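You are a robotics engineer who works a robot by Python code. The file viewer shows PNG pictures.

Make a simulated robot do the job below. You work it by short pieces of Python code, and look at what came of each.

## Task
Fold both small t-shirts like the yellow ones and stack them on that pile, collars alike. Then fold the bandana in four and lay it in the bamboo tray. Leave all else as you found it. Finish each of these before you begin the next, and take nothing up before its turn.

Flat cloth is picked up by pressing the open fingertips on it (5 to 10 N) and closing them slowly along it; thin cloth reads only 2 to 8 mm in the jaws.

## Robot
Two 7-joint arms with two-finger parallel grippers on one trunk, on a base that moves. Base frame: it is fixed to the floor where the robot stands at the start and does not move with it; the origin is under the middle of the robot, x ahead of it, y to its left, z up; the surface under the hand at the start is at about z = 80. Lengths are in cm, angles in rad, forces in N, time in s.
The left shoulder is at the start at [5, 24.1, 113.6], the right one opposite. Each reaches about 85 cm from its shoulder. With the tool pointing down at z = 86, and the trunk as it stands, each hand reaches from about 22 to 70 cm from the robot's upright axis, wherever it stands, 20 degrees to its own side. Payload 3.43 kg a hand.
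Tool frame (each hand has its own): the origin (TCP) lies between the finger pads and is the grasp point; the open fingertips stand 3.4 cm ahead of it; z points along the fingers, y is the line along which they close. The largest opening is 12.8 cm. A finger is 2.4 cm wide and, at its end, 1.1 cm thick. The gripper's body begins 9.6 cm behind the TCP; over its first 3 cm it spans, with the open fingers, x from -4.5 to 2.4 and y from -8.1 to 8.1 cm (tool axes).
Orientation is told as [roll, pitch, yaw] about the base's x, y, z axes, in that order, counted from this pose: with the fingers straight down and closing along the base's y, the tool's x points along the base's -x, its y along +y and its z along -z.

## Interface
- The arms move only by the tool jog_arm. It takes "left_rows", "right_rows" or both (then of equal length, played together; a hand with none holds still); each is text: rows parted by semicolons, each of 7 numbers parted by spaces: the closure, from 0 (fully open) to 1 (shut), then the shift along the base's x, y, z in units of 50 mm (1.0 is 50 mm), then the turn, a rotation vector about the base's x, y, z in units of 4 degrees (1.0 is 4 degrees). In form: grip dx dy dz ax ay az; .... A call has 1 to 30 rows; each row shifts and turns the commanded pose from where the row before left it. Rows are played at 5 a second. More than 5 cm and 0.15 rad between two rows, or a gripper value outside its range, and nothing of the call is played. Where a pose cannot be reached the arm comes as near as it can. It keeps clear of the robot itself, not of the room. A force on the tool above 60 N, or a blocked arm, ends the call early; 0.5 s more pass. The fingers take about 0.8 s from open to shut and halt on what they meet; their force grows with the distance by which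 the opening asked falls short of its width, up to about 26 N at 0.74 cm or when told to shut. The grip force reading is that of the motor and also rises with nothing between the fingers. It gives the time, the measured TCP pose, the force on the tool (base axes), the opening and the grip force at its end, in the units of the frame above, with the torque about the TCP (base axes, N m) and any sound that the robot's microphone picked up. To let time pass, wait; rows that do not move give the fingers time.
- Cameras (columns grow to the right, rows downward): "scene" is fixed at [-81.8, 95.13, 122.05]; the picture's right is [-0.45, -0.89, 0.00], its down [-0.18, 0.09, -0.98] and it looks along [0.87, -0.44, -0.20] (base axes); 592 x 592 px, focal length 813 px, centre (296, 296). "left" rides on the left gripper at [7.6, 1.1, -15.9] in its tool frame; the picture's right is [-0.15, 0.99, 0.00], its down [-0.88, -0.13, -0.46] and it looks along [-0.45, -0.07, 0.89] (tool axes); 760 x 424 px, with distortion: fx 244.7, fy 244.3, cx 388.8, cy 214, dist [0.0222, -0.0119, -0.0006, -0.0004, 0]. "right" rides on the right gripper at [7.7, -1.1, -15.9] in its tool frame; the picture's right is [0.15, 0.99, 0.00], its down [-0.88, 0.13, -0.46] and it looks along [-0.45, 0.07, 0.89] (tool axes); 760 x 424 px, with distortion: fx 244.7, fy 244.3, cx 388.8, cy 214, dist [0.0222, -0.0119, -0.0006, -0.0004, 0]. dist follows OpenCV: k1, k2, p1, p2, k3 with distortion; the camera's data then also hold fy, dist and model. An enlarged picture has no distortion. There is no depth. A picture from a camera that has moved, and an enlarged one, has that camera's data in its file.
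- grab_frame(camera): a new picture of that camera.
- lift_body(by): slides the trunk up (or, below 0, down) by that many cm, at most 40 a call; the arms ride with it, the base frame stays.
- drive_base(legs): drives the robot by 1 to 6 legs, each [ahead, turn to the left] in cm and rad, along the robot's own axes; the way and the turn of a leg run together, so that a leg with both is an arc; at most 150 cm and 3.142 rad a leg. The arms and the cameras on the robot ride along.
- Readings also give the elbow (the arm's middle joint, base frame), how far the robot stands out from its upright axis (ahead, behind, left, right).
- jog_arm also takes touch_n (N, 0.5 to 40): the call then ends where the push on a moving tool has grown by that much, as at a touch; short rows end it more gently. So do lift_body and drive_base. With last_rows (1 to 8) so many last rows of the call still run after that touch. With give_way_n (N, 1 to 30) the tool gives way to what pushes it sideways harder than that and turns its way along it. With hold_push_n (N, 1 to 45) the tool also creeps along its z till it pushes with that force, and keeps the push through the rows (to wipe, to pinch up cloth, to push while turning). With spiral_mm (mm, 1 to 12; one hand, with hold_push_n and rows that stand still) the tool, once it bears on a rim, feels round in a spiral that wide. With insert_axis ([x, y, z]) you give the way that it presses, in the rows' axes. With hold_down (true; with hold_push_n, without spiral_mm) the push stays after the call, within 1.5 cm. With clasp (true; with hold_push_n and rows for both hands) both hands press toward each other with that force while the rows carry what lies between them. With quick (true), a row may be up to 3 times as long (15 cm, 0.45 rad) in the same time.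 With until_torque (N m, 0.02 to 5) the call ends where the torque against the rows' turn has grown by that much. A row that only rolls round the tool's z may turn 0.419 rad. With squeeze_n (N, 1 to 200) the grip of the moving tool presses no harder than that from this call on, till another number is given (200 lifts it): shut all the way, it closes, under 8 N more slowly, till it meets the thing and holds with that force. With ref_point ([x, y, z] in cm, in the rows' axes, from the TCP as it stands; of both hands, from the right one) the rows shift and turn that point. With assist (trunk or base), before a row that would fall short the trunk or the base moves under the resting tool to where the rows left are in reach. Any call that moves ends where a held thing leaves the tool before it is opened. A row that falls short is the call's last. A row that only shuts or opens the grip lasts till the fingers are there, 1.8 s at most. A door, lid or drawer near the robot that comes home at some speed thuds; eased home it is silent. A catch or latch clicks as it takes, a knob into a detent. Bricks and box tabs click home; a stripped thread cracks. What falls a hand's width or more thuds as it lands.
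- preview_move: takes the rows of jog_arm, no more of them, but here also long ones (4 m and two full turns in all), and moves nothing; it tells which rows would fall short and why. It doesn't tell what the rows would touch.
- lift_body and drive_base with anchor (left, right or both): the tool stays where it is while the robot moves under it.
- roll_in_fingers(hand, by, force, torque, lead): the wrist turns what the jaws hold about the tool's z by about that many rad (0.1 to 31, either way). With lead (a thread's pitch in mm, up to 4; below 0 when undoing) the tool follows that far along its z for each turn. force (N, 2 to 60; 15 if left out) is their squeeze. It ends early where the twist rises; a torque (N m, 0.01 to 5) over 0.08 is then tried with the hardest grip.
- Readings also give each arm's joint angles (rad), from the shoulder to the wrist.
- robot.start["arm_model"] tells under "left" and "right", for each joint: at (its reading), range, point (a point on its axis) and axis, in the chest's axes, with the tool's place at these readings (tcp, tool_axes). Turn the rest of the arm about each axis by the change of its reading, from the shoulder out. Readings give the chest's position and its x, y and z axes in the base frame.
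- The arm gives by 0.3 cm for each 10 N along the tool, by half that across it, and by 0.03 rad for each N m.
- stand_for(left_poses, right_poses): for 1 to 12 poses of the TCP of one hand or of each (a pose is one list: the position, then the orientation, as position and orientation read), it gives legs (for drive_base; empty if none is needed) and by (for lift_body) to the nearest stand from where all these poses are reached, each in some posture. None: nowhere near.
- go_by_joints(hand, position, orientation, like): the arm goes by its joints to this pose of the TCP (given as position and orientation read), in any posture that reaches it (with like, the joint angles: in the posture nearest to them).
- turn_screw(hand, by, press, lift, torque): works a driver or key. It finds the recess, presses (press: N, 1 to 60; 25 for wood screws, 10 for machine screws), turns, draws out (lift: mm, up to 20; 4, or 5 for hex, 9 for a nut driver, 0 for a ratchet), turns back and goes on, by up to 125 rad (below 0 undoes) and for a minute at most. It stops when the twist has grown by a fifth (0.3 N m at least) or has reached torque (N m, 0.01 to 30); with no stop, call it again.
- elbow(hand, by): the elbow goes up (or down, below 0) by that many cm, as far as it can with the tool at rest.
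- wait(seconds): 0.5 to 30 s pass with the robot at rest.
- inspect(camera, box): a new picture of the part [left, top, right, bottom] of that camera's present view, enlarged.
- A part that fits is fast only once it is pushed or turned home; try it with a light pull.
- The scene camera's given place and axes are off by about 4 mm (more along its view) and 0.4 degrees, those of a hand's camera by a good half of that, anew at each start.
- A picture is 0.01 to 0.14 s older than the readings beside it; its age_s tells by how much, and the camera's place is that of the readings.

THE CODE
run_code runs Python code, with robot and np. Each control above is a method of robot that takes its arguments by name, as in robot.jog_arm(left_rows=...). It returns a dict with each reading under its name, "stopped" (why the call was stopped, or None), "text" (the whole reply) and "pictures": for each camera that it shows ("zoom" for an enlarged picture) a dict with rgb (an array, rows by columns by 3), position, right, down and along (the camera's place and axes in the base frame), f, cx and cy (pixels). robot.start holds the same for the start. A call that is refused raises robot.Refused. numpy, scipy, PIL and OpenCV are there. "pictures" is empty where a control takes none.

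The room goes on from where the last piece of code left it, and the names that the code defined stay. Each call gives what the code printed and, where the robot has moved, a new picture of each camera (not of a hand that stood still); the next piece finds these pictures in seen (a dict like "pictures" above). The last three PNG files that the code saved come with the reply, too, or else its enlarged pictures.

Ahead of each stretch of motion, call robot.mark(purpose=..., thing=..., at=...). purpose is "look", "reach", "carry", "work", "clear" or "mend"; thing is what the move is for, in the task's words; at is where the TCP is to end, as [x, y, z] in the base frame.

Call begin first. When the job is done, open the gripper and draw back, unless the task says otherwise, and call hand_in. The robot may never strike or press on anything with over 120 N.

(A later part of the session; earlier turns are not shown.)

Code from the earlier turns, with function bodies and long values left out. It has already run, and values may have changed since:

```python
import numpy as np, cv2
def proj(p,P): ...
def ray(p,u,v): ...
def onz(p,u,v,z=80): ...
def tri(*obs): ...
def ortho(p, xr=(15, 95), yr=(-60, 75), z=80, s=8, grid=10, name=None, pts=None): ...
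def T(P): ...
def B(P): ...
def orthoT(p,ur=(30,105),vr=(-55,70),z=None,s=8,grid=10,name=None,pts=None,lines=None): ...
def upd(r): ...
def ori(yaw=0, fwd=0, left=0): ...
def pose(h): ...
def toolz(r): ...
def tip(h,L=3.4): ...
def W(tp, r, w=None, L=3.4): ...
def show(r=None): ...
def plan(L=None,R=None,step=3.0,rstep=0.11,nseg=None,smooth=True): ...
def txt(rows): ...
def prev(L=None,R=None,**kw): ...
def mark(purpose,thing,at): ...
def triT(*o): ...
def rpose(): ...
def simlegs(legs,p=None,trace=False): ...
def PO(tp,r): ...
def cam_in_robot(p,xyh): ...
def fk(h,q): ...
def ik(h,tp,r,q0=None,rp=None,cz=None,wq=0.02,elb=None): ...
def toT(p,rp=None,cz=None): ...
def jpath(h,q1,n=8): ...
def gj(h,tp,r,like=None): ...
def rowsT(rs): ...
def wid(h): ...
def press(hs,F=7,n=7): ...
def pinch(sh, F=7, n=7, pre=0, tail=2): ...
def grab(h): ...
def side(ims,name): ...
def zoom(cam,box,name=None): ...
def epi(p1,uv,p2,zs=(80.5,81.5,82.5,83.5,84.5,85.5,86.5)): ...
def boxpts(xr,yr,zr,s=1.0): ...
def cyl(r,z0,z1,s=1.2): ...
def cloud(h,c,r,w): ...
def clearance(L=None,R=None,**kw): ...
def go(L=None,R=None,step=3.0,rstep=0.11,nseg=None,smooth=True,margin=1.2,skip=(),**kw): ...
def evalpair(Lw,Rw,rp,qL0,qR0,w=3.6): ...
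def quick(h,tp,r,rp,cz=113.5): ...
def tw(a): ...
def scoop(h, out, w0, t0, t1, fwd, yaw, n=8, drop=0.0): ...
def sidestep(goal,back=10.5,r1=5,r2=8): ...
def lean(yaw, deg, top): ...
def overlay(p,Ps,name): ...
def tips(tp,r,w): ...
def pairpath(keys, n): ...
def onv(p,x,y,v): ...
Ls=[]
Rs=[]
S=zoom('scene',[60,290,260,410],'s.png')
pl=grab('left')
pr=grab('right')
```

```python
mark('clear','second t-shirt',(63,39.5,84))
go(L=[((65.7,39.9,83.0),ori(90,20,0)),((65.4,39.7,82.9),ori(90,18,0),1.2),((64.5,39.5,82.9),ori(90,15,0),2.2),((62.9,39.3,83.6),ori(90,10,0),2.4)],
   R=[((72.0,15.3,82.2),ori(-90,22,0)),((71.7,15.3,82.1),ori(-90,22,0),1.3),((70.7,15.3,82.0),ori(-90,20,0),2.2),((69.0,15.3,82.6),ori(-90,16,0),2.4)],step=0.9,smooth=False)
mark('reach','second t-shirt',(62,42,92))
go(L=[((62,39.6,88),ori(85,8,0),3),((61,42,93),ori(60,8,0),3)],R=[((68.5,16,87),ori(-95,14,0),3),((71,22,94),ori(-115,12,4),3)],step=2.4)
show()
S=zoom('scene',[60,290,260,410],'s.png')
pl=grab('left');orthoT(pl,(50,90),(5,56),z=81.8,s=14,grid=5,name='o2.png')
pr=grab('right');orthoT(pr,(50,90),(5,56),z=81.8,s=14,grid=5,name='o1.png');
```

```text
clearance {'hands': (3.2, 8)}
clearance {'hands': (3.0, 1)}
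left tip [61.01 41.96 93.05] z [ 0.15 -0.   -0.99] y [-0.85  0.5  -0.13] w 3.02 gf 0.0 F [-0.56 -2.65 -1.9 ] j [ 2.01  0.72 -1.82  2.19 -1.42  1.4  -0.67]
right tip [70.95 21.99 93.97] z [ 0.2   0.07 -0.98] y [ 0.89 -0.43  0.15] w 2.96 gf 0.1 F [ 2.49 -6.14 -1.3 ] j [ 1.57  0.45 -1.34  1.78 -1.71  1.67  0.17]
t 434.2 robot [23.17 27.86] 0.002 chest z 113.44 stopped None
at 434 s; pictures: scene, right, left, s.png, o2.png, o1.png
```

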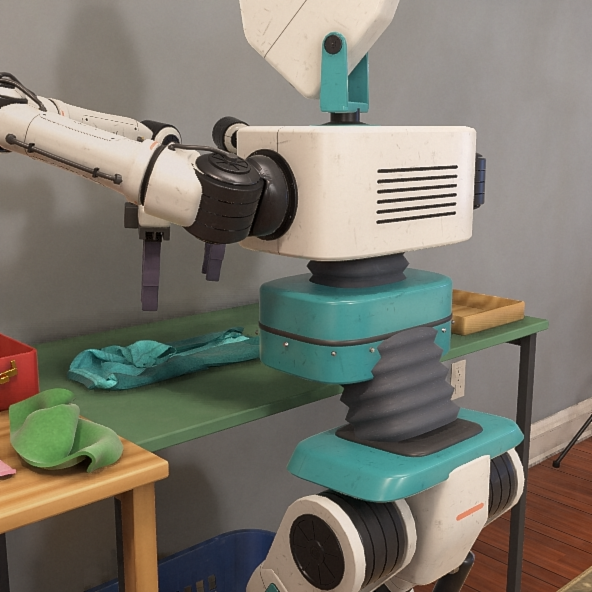

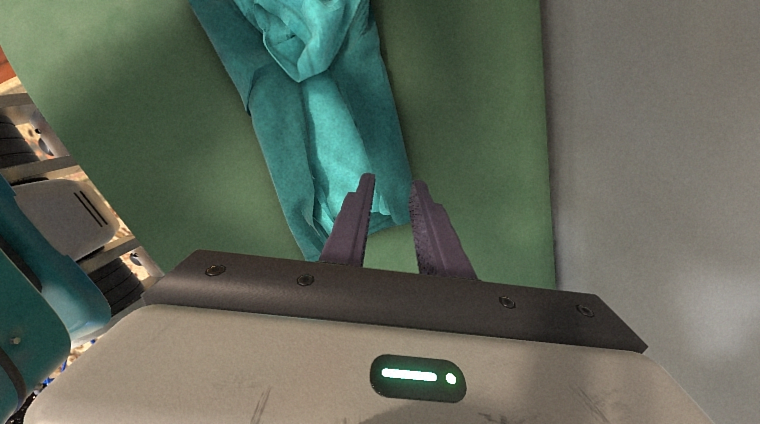

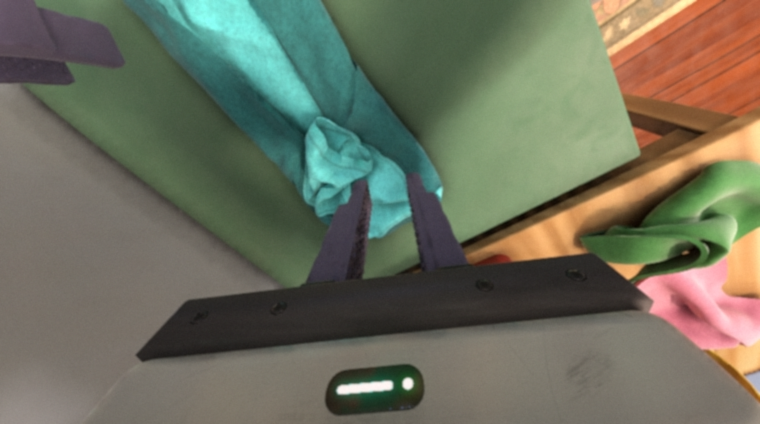

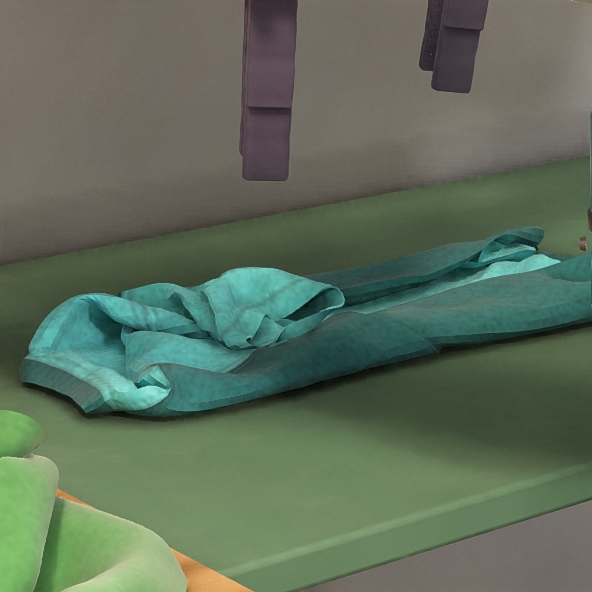

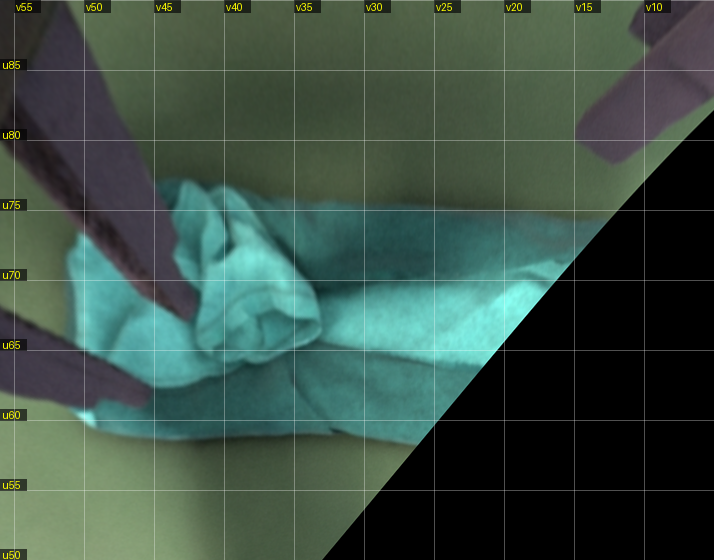

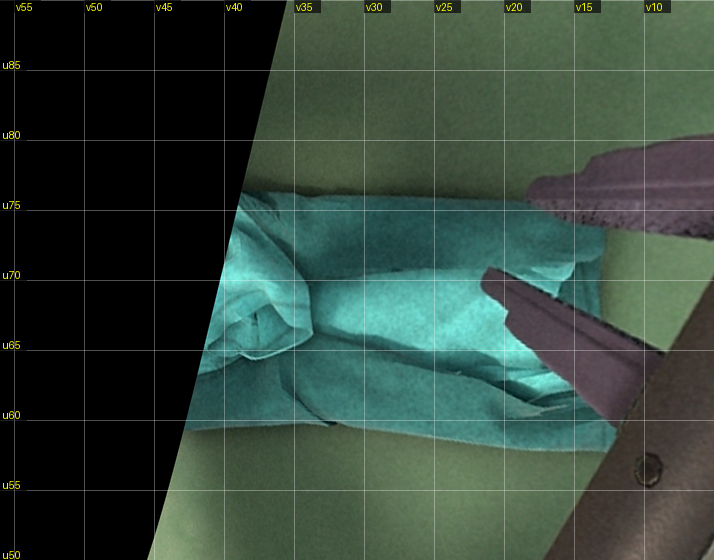

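```python
L=zoom('left',[270,90,450,240],'l.png')
mark('work','second t-shirt',(63.5,39,83))
go(L=[((68,40.5,91),ori(35,12,0),2.6),((73,39.2,86),ori(12,15,0),2.2),((72,39.0,83.3),ori(8,16,0),2.2),((67.5,39,82.9),ori(5,16,0),2.2),((63.8,39,83.0),ori(3,15,0),2.2),((62,40.5,87),ori(0,14,0),2.6),((61.5,45,92),ori(0,12,0),3)],
   R=[((73,19,95),ori(-130,10,4),3),((74,17.5,95),ori(-145,8,4),3),((74,17.5,95),ori(-152,8,4),3),((74,17.5,95),ori(-160,8,4),3),((74,17.5,95),ori(-168,8,4),3),((74.5,19,95),ori(-175,8,4),3),((75,23,95),ori(-180,8,4),3)],step=2.2,rstep=0.13)
show()
S=zoom('scene',[60,290,260,410],'s.png')
pl=grab('left');orthoT(pl,(50,90),(5,56),z=81.8,s=14,grid=5,name='o2.png')
```

```text
left tip [61.47 45.   91.93] z [ 0.21 -0.   -0.98] y [-0.  1. -0.] w 3.0 gf 0.0 F [ 0.15 -0.56  0.  ] j [ 2.    0.83 -1.86  2.28 -1.54  1.38 -1.72]
right tip [74.99 23.02 95.01] z [ 0.14  0.07 -0.99] y [ 0.01 -1.   -0.07] w 2.96 gf 0.1 F [ 5.04 -5.94 -0.7 ] j [ 1.57  0.35 -1.32  1.51 -1.69  1.7   1.13]
t 439.2 robot [23.17 27.86] 0.002 chest z 113.9 stopped None
at 439 s; pictures: scene, right, left, l.png, s.png, o2.png
```

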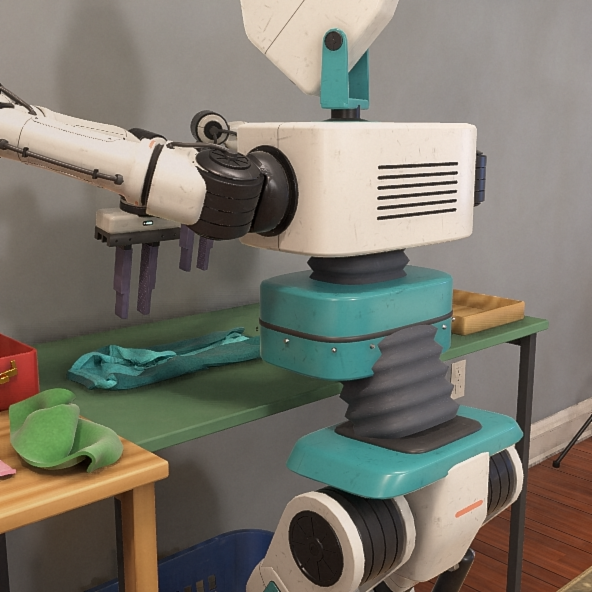

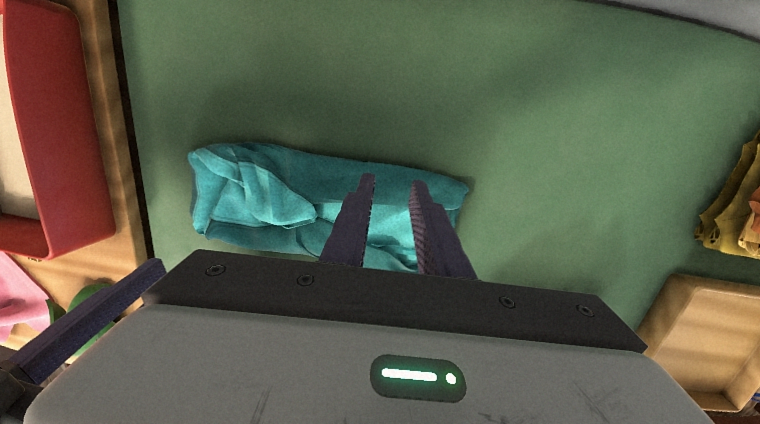

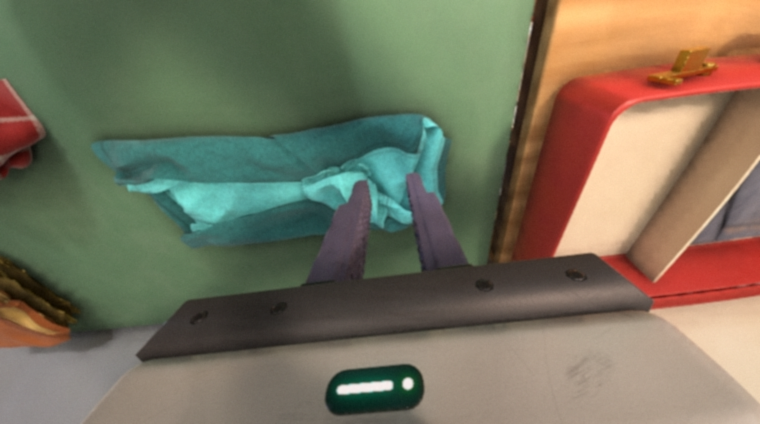

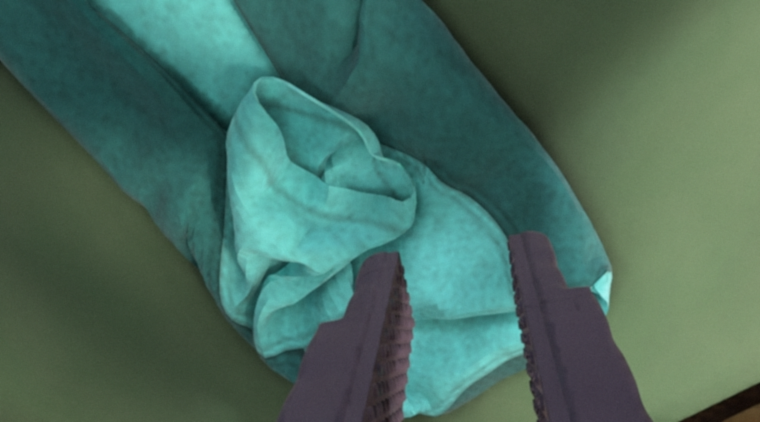

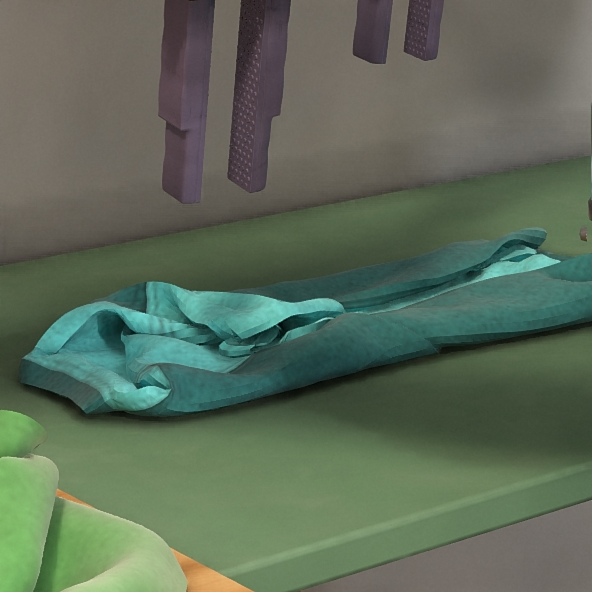

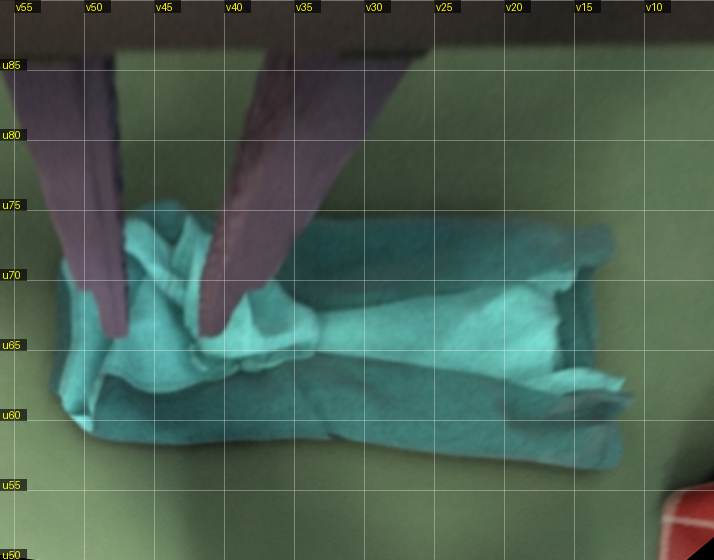

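```python
Rp=zoom('right',[160,110,360,280],'r.png');Lp=zoom('left',[330,90,500,250],'l.png')
for rp in ([20.5,27.8,0.31],[21.5,27.8,0.25]):
  rp=np.array(rp)
  for o in (ori(-180,2,0),ori(-180,8,-3),ori(-180,12,-5),ori(-170,10,-3)):
    print(np.round(quick('right',(73.3,49.3,80.5),o,rp),0),ik('right',(73.3,49.3,80.5),o,rp=rp))
  for tp,o in (((60.5,50,80.5),ori(0,16,-5)),((60,32,97),ori(0,16,0)),((59.3,15.2,84),ori(0,12,0)),((59.3,15.2,84),ori(0,12,-12))):
    print('L',np.round(quick('left',tp,o,rp),0),ik('left',tp,o,rp=rp))
```

```text
[ 59. -13.] (array([ 1.4 , -0.18, -1.46,  0.68, -1.81,  1.52,  1.16]), 0.0, array([ 58.67,  22.59, 109.13]))
[ 58. -14.] (array([ 1.41, -0.19, -1.52,  0.76, -1.89,  1.52,  1.27]), 0.0, array([ 58.55,  22.8 , 109.23]))
[ 58. -15.] (array([ 1.41, -0.2 , -1.56,  0.8 , -1.94,  1.53,  1.33]), 0.0, array([ 58.31,  23.18, 109.27]))
[ 57. -13.] (array([ 1.41, -0.17, -1.54,  0.82, -1.9 ,  1.51,  1.14]), 0.0, array([ 58.83,  22.37, 109.27]))
L [36. 36.] (array([ 1.7 ,  0.63, -1.97,  2.02, -1.85,  1.03, -1.97]), 0.0, array([ 37.68,  76.11, 116.43]))
L [41. -0.] (array([ 2.01,  0.06, -1.67,  1.8 , -1.44,  1.37, -1.72]), 0.0, array([ 44.86,  60.81, 126.8 ]))
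L [ 52. -31.] (array([ 1.41, -0.38, -1.57,  1.41, -1.94,  1.51, -1.67]), 2.04, array([ 48.37,  47.98, 109.55]))
L [ 48. -21.] (array([ 1.67, -0.33, -1.78,  1.47, -1.65,  1.12, -1.6 ]), 0.0, array([ 48.76,  49.68, 116.47]))
[ 60. -20.] (array([ 1.41, -0.29, -1.47,  0.58, -1.81,  1.51,  1.12]), 0.0, array([ 57.54,  23.22, 109.37]))
[ 59. -20.] (array([ 1.41, -0.29, -1.53,  0.68, -1.89,  1.51,  1.23]), 0.0, array([ 57.52,  23.24, 109.38]))
[ 58. -21.] (array([ 1.41, -0.3 , -1.57,  0.73, -1.94,  1.52,  1.3 ]), 0.0, array([ 57.31,  23.54, 109.39]))
[ 58. -19.] (array([ 1.41, -0.27, -1.55,  0.75, -1.9 ,  1.5 ,  1.11]), 0.0, array([ 57.87,  22.73, 109.38]))
L [33. 42.] (array([ 1.71,  0.72, -2.  ,  2.11, -1.9 ,  1.04, -1.91]), 0.0, array([ 39.18,  77.  , 116.47]))
L [39.  3.] (array([ 2.02,  0.13, -1.67,  1.88, -1.44,  1.37, -1.64]), 0.0, array([ 47.01,  61.24, 127.23]))
L [ 50. -27.] (array([ 1.42, -0.38, -1.57,  1.41, -1.93,  1.57, -1.61]), 0.76, array([ 50.55,  46.28, 109.7 ]))
L [ 46. -17.] (array([ 1.68, -0.27, -1.78,  1.56, -1.68,  1.12, -1.51]), 0.0, array([ 51.22,  49.92, 116.77]))
at 439 s; pictures: r.png, l.png
```

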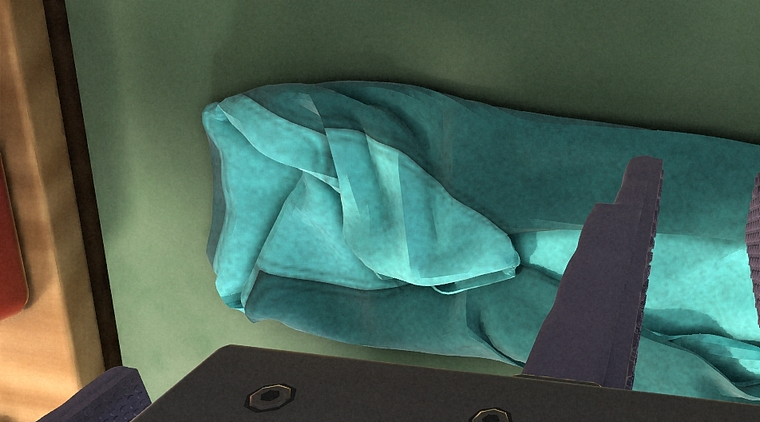

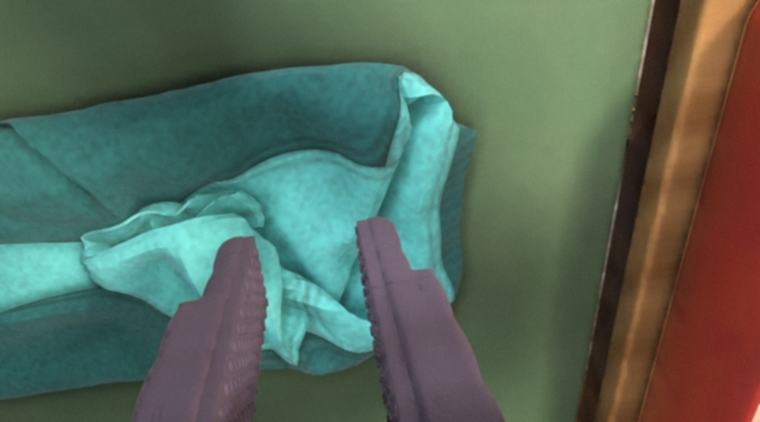

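```python
mark('reach','second t-shirt',(74.6,48.6,86))
upd(robot.drive_base(legs=[[-2.7,0],[0,0.308]]))
show()
go(L=[((58.5,52.5,89),ori(8,14,0),3.8),((61,49.9,85),ori(0,14,-5),3.8)],R=[((74.8,45,90),ori(-172,5,-2),4.2),((74.7,48.4,86),ori(-180,5,-5),4.2)],step=2.2)
show()
L1_=zoom('left',[290,100,480,230],'l.png')
R1_=zoom('right',[290,80,490,230],'r.png')
S=zoom('scene',[55,310,175,410],'s.png')
```

```text
left tip [52.1  55.67 91.97] z [ 0.2   0.06 -0.98] y [-0.3   0.95 -0.  ] w 3.0 gf 0.0 F [-0.69 -0.22 -0.8 ] j [ 2.    0.83 -1.86  2.28 -1.54  1.38 -1.72]
right tip [71.53 38.66 95.01] z [ 0.11  0.11 -0.99] y [ 0.31 -0.95 -0.07] w 2.96 gf 0.0 F [ 5.49 -4.41 -0.4 ] j [ 1.57  0.35 -1.32  1.51 -1.69  1.7   1.13]
t 441.3 robot [20.38 27.74] 0.306 chest z 113.9 stopped None
left tip [60.97 49.91 84.98] z [ 0.24 -0.09 -0.97] y [ 0.01  1.   -0.09] w 3.91 gf 0.0 F [ 0.01  1.46 -0.7 ] j [ 1.78  0.62 -1.91  1.98 -1.68  1.11 -2.05]
right tip [74.69 48.39 86.04] z [ 0.09 -0.09 -0.99] y [-0.   -1.    0.09] w 4.2 gf 0.0 F [ 5.66 -5.6  -0.2 ] j [ 1.52 -0.25 -1.48  0.58 -1.8   1.63  1.12]
t 443.2 robot [20.38 27.74] 0.308 chest z 113.87 stopped None
at 443 s; pictures: scene, right, left, l.png, r.png, s.png
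```

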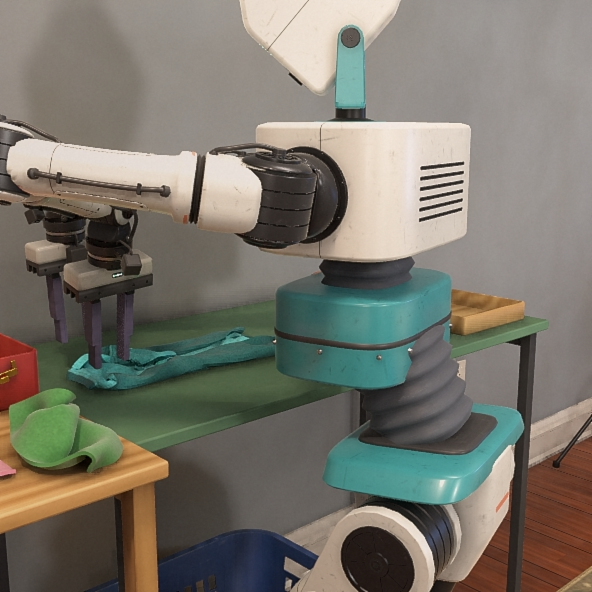

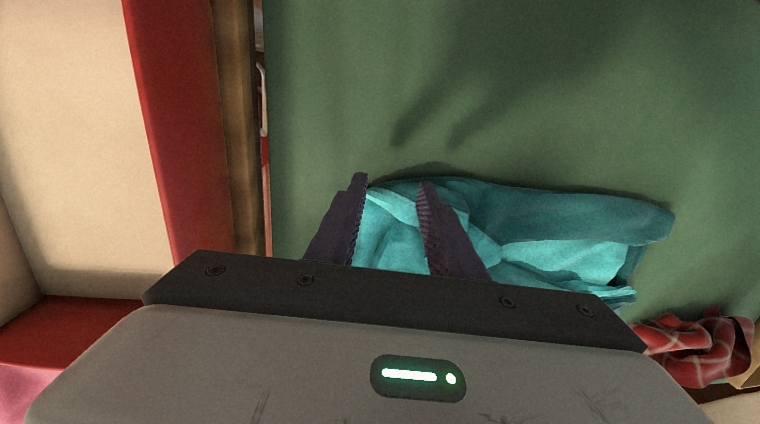

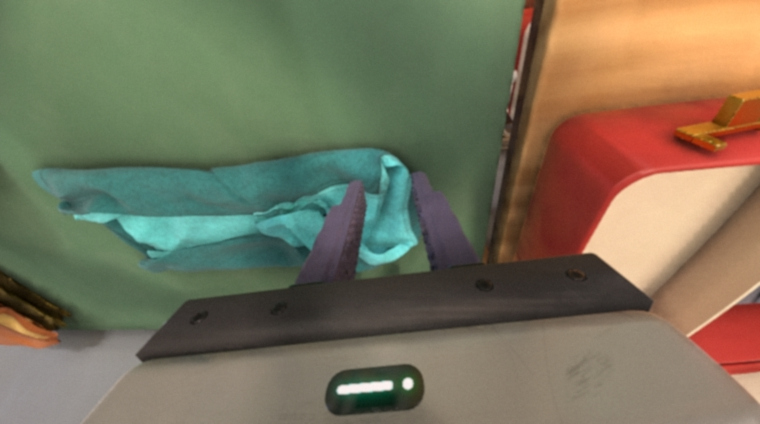

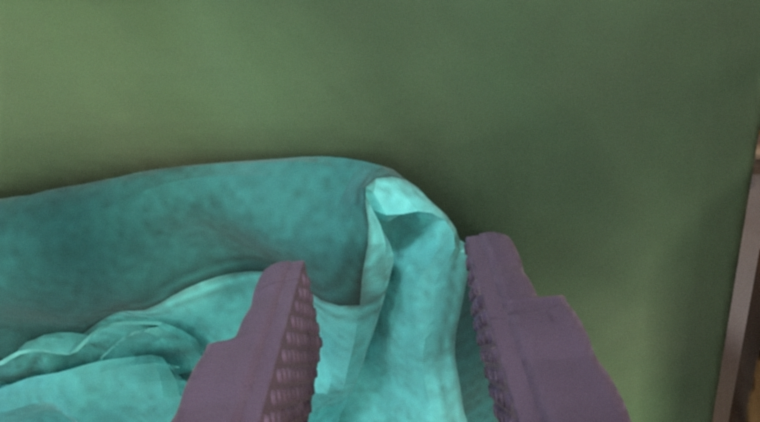

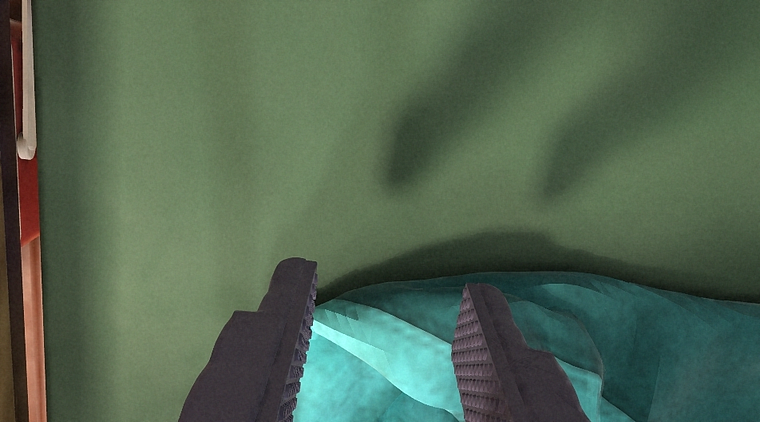

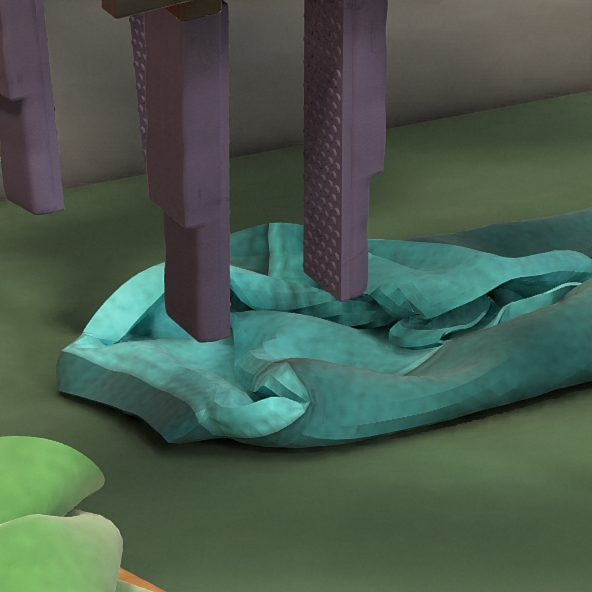

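```python
pl=grab('left');pr=grab('right')
a=orthoT(pl,(55,80),(38,57),z=81.8,s=24,grid=2,name='o2.png')
b=orthoT(pr,(55,80),(38,57),z=82.3,s=24,grid=2,name='o1.png')
c=orthoT(Rp,(55,80),(38,57),z=82.0,s=24,grid=2,name='o3.png')
print('near corner',triT((L1_,378,178),(Lp,404,72),(S,308,402)))
print('collar near',triT((L1_,463,243),(Lp,458,124),(S,222,437)))
print('far fold',triT((R1_,313,310),(Rp,222,100)))
```

```text
near corner (array([59.07, 49.61, 82.2 ]), [0.08, 0.15, 0.13])
collar near (array([61.98, 51.68, 80.97]), [0.13, 0.26, 0.37])
far fold (array([73.01, 50.07, 81.67]), [0.09, 0.09])
at 443 s; pictures: o2.png, o1.png, o3.png
```

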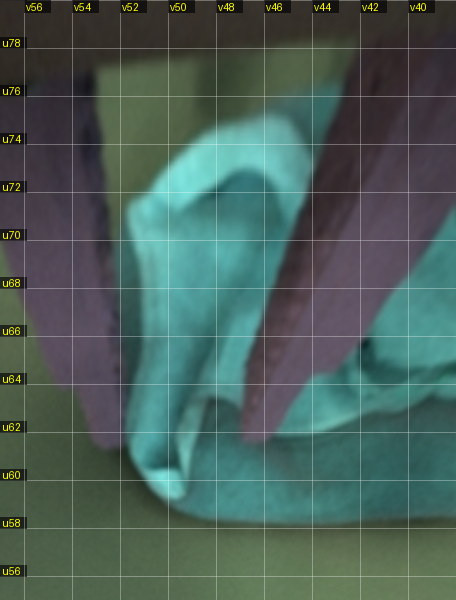

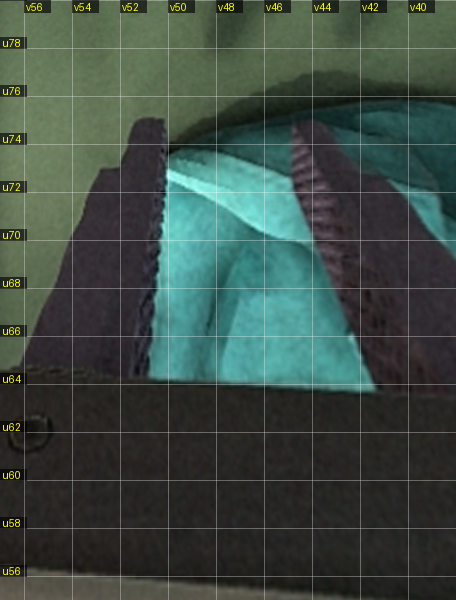

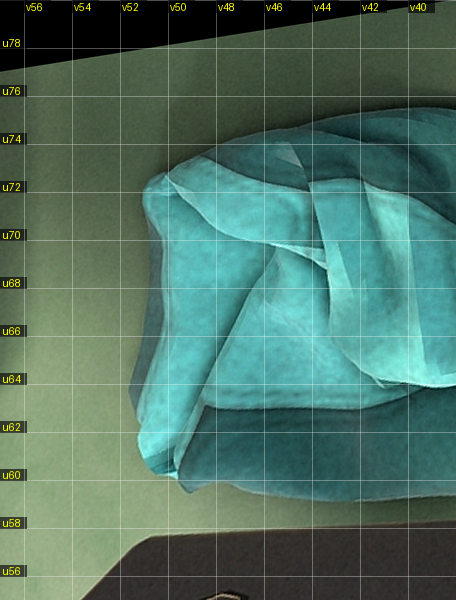

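```python
oL=ori(0,14,-5);oR=ori(-180,3,-5)
go(L=[((60.4,50.0,83.2),oL,4.0),((60.3,50.05,80.85),oL,4.0)],R=[((72.6,49.7,83.6),oR,4.2),((72.4,49.85,80.6),oR,4.2)],step=1.5)
show()
pinch({'left':(0,-1.6),'right':(0,-1.7)},F=7,pre=4,n=7)
show()
mark('work','second t-shirt',(72.3,45,88))
go(L=[((60.3,47.8,83.5),ori(0,14,-3)),((60.2,45.5,88),ori(0,14,2))],R=[((72.4,47.6,83.3),ori(-180,3,-3)),((72.4,45.3,88),ori(-180,3,2))],step=1.8)
show()
S=zoom('scene',[55,290,215,410],'s.png')
```

```text
clearance {'arms': (3.6, 5)}
Traceback (most recent call last):
  File "code161", line 2, in <module>
    go(L=[((60.4,50.0,83.2),oL,4.0),((60.3,50.05,80.85),oL,4.0)],R=[((72.6,49.7,83.6),oR,4.2),((72.4,49.85,80.6),oR,4.2)],step=1.5)
    ~~^^^^^^^^^^^^^^^^^^^^^^^^^^^^^^^^^^^^^^^^^^^^^^^^^^^^^^^^^^^^^^^^^^^^^^^^^^^^^^^^^^^^^^^^^^^^^^^^^^^^^^^^^^^^^^^^^^^^^^^^^^^^^
  File "code60", line 45, in go
    return _go(L,R,step,rstep,nseg,smooth,**kw)
  File "code25", line 10, in go
    if 'every row is in reach' not in t: raise RuntimeError('NOT MOVED (%d rows): '%n+t)
                                         ^^^^^^^^^^^^^^^^^^^^^^^^^^^^^^^^^^^^^^^^^^^^^^^
RuntimeError: NOT MOVED (6 rows): right hand would fall short: row 4, 5, 6 (row 4: the arm would meet the robot's body; short by 0.5 cm and 0.0 rad; the last pose is in reach with the trunk moved by -5.0 cm; with assist the robot looks for a place from which the rows are in reach)
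at 443 s; pictures: scene
```

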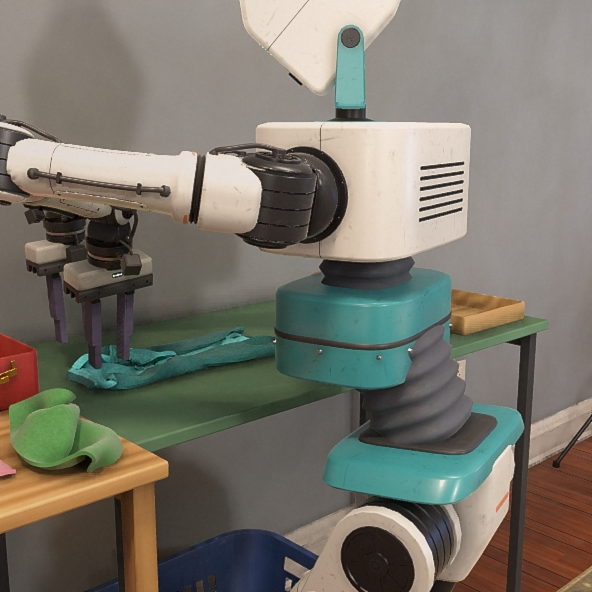

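```python
for oLx,oRx in [(ori(0,14,-5),ori(-180,3,-2)),(ori(0,14,-5),ori(-180,3,0)),(ori(0,18,-5),ori(-180,3,-5)),(ori(0,18,-5),ori(-180,0,-3)),(ori(0,18,-5),ori(-180,6,-3))]:
    Lw=[((60.4,50.0,83.2),oLx,4.0),((60.3,50.05,80.85),oLx,4.0),((60.3,48.4,80.6),oLx,4.0)];Rw=[((72.6,49.7,83.6),oRx,4.2),((72.4,49.85,80.6),oRx,4.2),((72.4,48.1,80.0),oRx,4.2)]
    print(prev(Lw,Rw,step=1.5), clearance(Lw,Rw,step=1.5), ik('right',(72.4,49.85,80.6),oRx)[0])
```

```text
preview 8 rows: every row is in reach
{'stopped': None, 'text': 'every row is in reach', 'every row is in reach': '', 'pictures': {}} {} [ 1.42 -0.24 -1.49  0.63 -1.82  1.53  1.18]
preview 8 rows: every row is in reach
{'stopped': None, 'text': 'every row is in reach', 'every row is in reach': '', 'pictures': {}} {} [ 1.41 -0.18 -1.48  0.72 -1.82  1.51  1.21]
preview 8 rows: right hand would fall short: row 4, 5, 6 (row 4: the arm would meet the robot's body; short by 0.7 cm and 0.0 rad; another posture of the arm reaches the last pose; with assist the robot looks for a place from which the rows are in reach)
{'stopped': None, 'text': "right hand would fall short: row 4, 5, 6 (row 4: the arm would meet the robot's body; short by 0.7 cm and 0.0 rad; another posture of the arm reaches the last pose; with assist the robot looks for a place from which the rows are in reach)", 'right hand would fall short': "row 4, 5, 6 (row 4: the arm would meet the robot's body; short by 0.7 cm and 0.0 rad; another posture of the arm reaches the last pose; with assist the robot looks for a place from which the rows are in reach)", 'pictures': {}} {} [ 1.43 -0.33 -1.5   0.46 -1.82  1.55  1.11]
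preview 8 rows: right hand would fall short: row 5, 6 (row 5: the arm would meet the robot's body; short by 1.0 cm and 0.0 rad; another posture of the arm reaches the last pose; with assist the robot looks for a place from which the rows are in reach)
{'stopped': None, 'text': "right hand would fall short: row 5, 6 (row 5: the arm would meet the robot's body; short by 1.0 cm and 0.0 rad; another posture of the arm reaches the last pose; with assist the robot looks for a place from which the rows are in reach)", 'right hand would fall short': "row 5, 6 (row 5: the arm would meet the robot's body; short by 1.0 cm and 0.0 rad; another posture of the arm reaches the last pose; with assist the robot looks for a place from which the rows are in reach)", 'pictures': {}} {} [ 1.43 -0.33 -1.47  0.42 -1.79  1.55  1.06]
preview 8 rows: every row is in reach
{'stopped': None, 'text': 'every row is in reach', 'every row is in reach': '', 'pictures': {}} {} [ 1.42 -0.23 -1.52  0.7  -1.85  1.53  1.24]
at 443 s; pictures: scene
```

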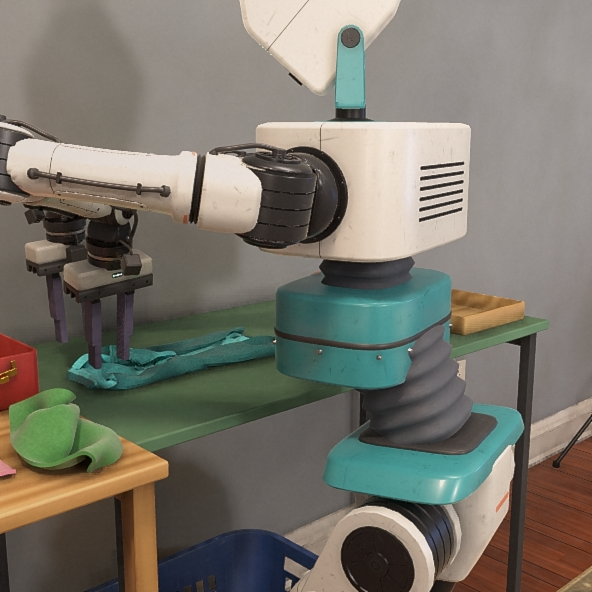

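```python
oL=ori(0,17,-5);oR=ori(-180,6,-3)
mark('reach','second t-shirt',(72.4,49.85,80.6))
go(L=[((60.4,50.0,83.2),oL,4.0),((60.4,50.05,80.85),oL,4.0)],R=[((72.6,49.7,83.6),oR,4.2),((72.4,49.85,80.6),oR,4.2)],step=1.5)
show()
pinch({'left':(0,-1.6),'right':(0,-1.7)},F=7,pre=4,n=7)
show()
mark('work','second t-shirt',(72.3,45,88))
go(L=[((60.4,47.8,83.5),ori(0,16,-3)),((60.3,45.5,88),ori(0,15,2))],R=[((72.4,47.6,83.3),ori(-180,5,-2)),((72.4,45.3,88),ori(-180,4,2))],step=1.8)
show()
S=zoom('scene',[55,290,215,410],'s.png')
```

```text
left tip [60.42 50.07 80.88] z [ 0.29 -0.09 -0.95] y [ 0.02  1.   -0.09] w 3.91 gf 0.1 F [-0.01  1.04  0.7 ] j [ 1.7   0.64 -1.97  2.04 -1.88  1.03 -1.96]
right tip [72.42 49.84 80.58] z [ 0.1  -0.05 -0.99] y [-0.01 -1.    0.05] w 4.2 gf 0.1 F [ 5.87 -4.52 -0.3 ] j [ 1.42 -0.22 -1.52  0.71 -1.84  1.52  1.24]
t 444.8 robot [20.38 27.74] 0.308 chest z 113.87 stopped None
left tip [60.69 48.43 80.45] z [ 0.3  -0.09 -0.95] y [ 0.01  1.   -0.09] w 0.67 gf 2.8 F [-0.99  5.18  6.8 ] j [ 1.68  0.59 -1.96  2.02 -1.91  1.04 -1.89]
right tip [72.46 48.35 80.35] z [ 0.11 -0.05 -0.99] y [-0.   -1.    0.05] w 0.59 gf 3.7 F [ 6.61 -1.61  7.7 ] j [ 1.41 -0.14 -1.52  0.83 -1.85  1.53  1.28]
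t 447.6 robot [20.38 27.74] 0.308 chest z 113.87 stopped None
left tip [60.22 45.43 87.67] z [ 0.25  0.03 -0.97] y [0.   1.   0.04] w 0.4 gf 26.4 F [-0.51  3.27 -2.8 ] j [ 1.83  0.41 -1.84  1.99 -1.68  1.28 -1.86]
right tip [72.44 45.16 87.6 ] z [ 0.07  0.03 -1.  ] y [-0.   -1.   -0.03] w 0.55 gf 2.4 F [ 5.1  -5.02 -1.1 ] j [ 1.5   0.07 -1.42  1.12 -1.76  1.62  1.34]
t 449.1 robot [20.38 27.73] 0.308 chest z 113.86 stopped None
at 449 s; pictures: scene, right, left, s.png
```

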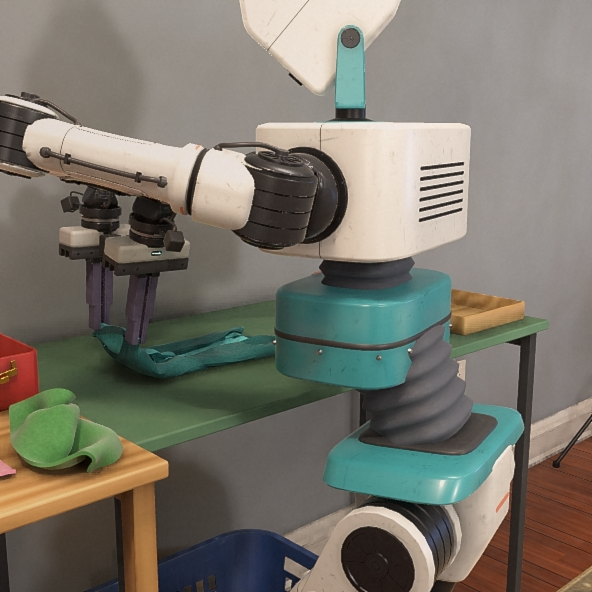

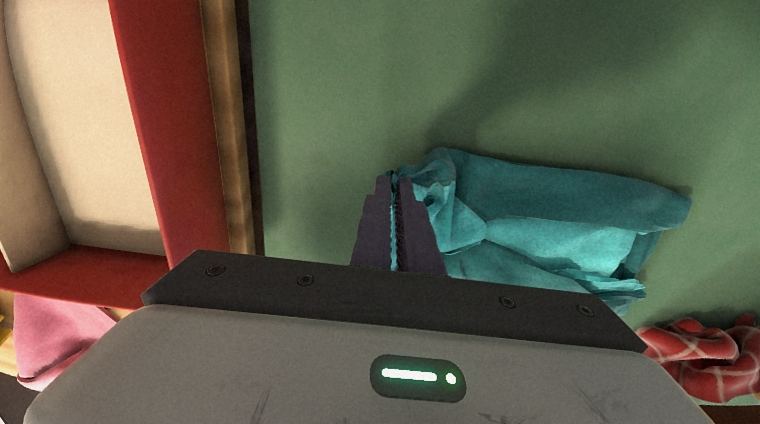

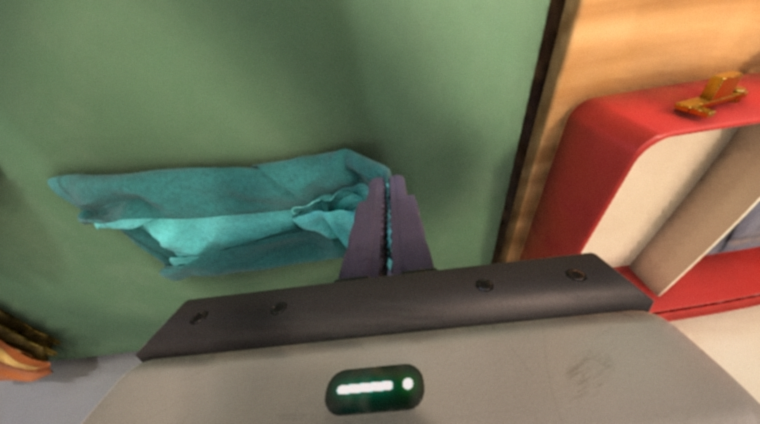

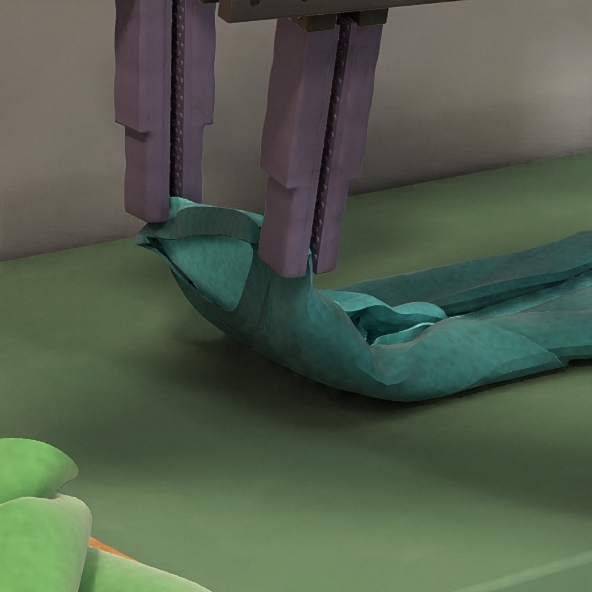

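```python
R1_=zoom('right',[340,130,480,270],'r.png')
S=zoom('scene',[75,300,165,390],'s.png')
L1_=zoom('left',[320,130,460,280],'l.png')
```

```text
at 449 s; pictures: r.png, s.png, l.png
```

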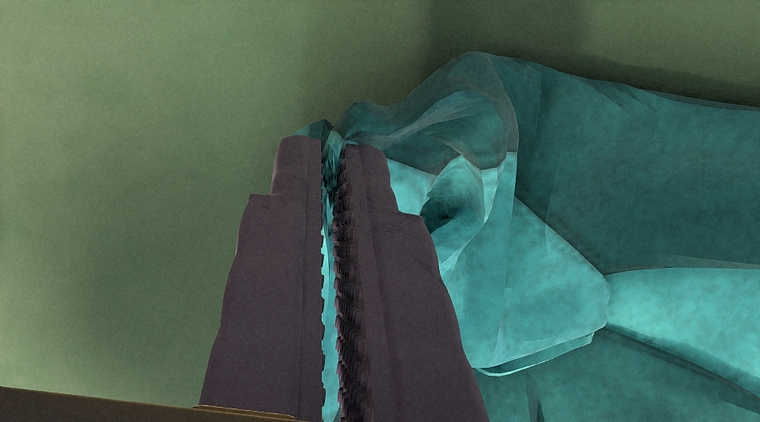

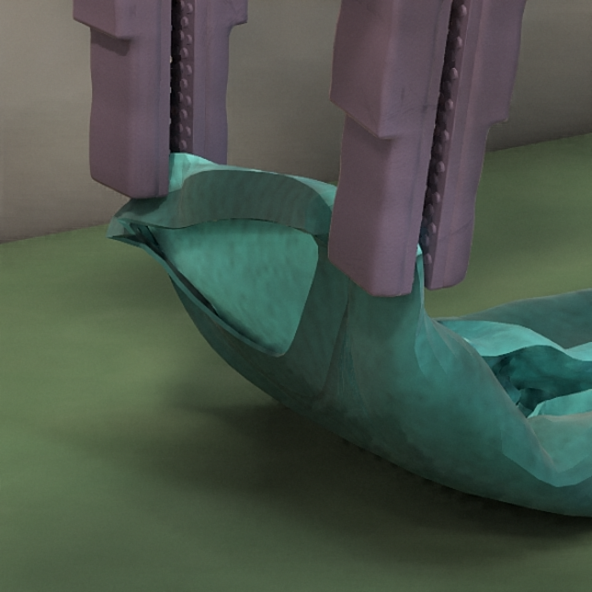

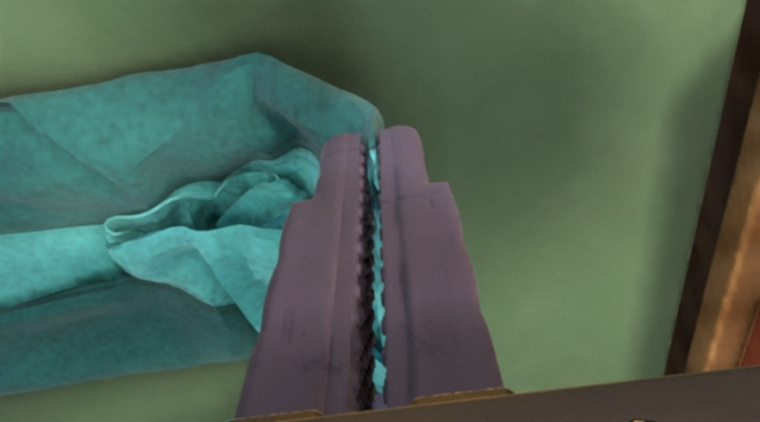

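```python
def arc(ths):
    Ls=[];Rs=[]
    for th in np.radians(ths):
        f=th/np.pi
        v=31.7+16.6*np.cos(th); z=80.6+14.6*np.sin(th)+2.9*f
        Ls.append(((60.4-1.1*f,v,z),ori(0,15,2+6*f)))
        Rs.append(((72.45-0.7*f,v,z),ori(-180,4,2+6*f)))
    return Ls,Rs
Ls,Rs=arc([50,70,90])
mark('work','second t-shirt',(71.8,15.1,83.5))
go(L=Ls,R=Rs,step=2.4)
upd(robot.drive_base(legs=[[0,-0.29]],anchor='both'))
show()
Ls,Rs=arc([110,130,150,165])
go(L=Ls,R=Rs,step=2.4)
show()
S=zoom('scene',[140,280,300,400],'s.png')
pl=grab('left');orthoT(pl,(50,85),(3,42),z=82.5,s=18,grid=5,name='o2.png')
pr=grab('right');orthoT(pr,(50,85),(3,42),z=82.5,s=18,grid=5,name='o1.png');
```

```text
left tip [59.87 31.37 96.59] z [ 0.26  0.09 -0.96] y [-0.    1.    0.09] w 0.4 gf 26.1 F [ 0.34 -0.62 -1.1 ] j [ 2.03  0.27 -1.72  1.97 -1.43  1.5  -1.49]
right tip [72.11 31.09 96.6 ] z [ 0.07  0.09 -0.99] y [-0.   -1.   -0.09] w 0.55 gf 3.0 F [ 2.84 -6.34 -1.2 ] j [ 1.62  0.09 -1.32  1.23 -1.63  1.72  1.14]
t 455.2 robot [20.31 28.1 ] 0.006 chest z 113.89 stopped None
clearance {'arms': (2.7, 10)}
left tip [59.38 15.61 87.05] z [ 0.26  0.13 -0.96] y [-0.01  0.99  0.13] w 0.4 gf 26.1 F [-0.05  0.54 -0.1 ] j [ 1.75 -0.29 -1.75  1.44 -1.61  1.53 -1.42]
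right tip [71.79 15.65 87.  ] z [ 0.07  0.13 -0.99] y [ 0.01 -0.99 -0.13] w 0.55 gf 2.6 F [ 3.86 -5.7  -0.1 ] j [ 1.4   0.59 -1.34  1.61 -1.7   1.56  0.99]
t 458.4 robot [20.31 28.1 ] 0.006 chest z 113.86 stopped None
at 458 s; pictures: scene, right, left, s.png, o2.png, o1.png
```

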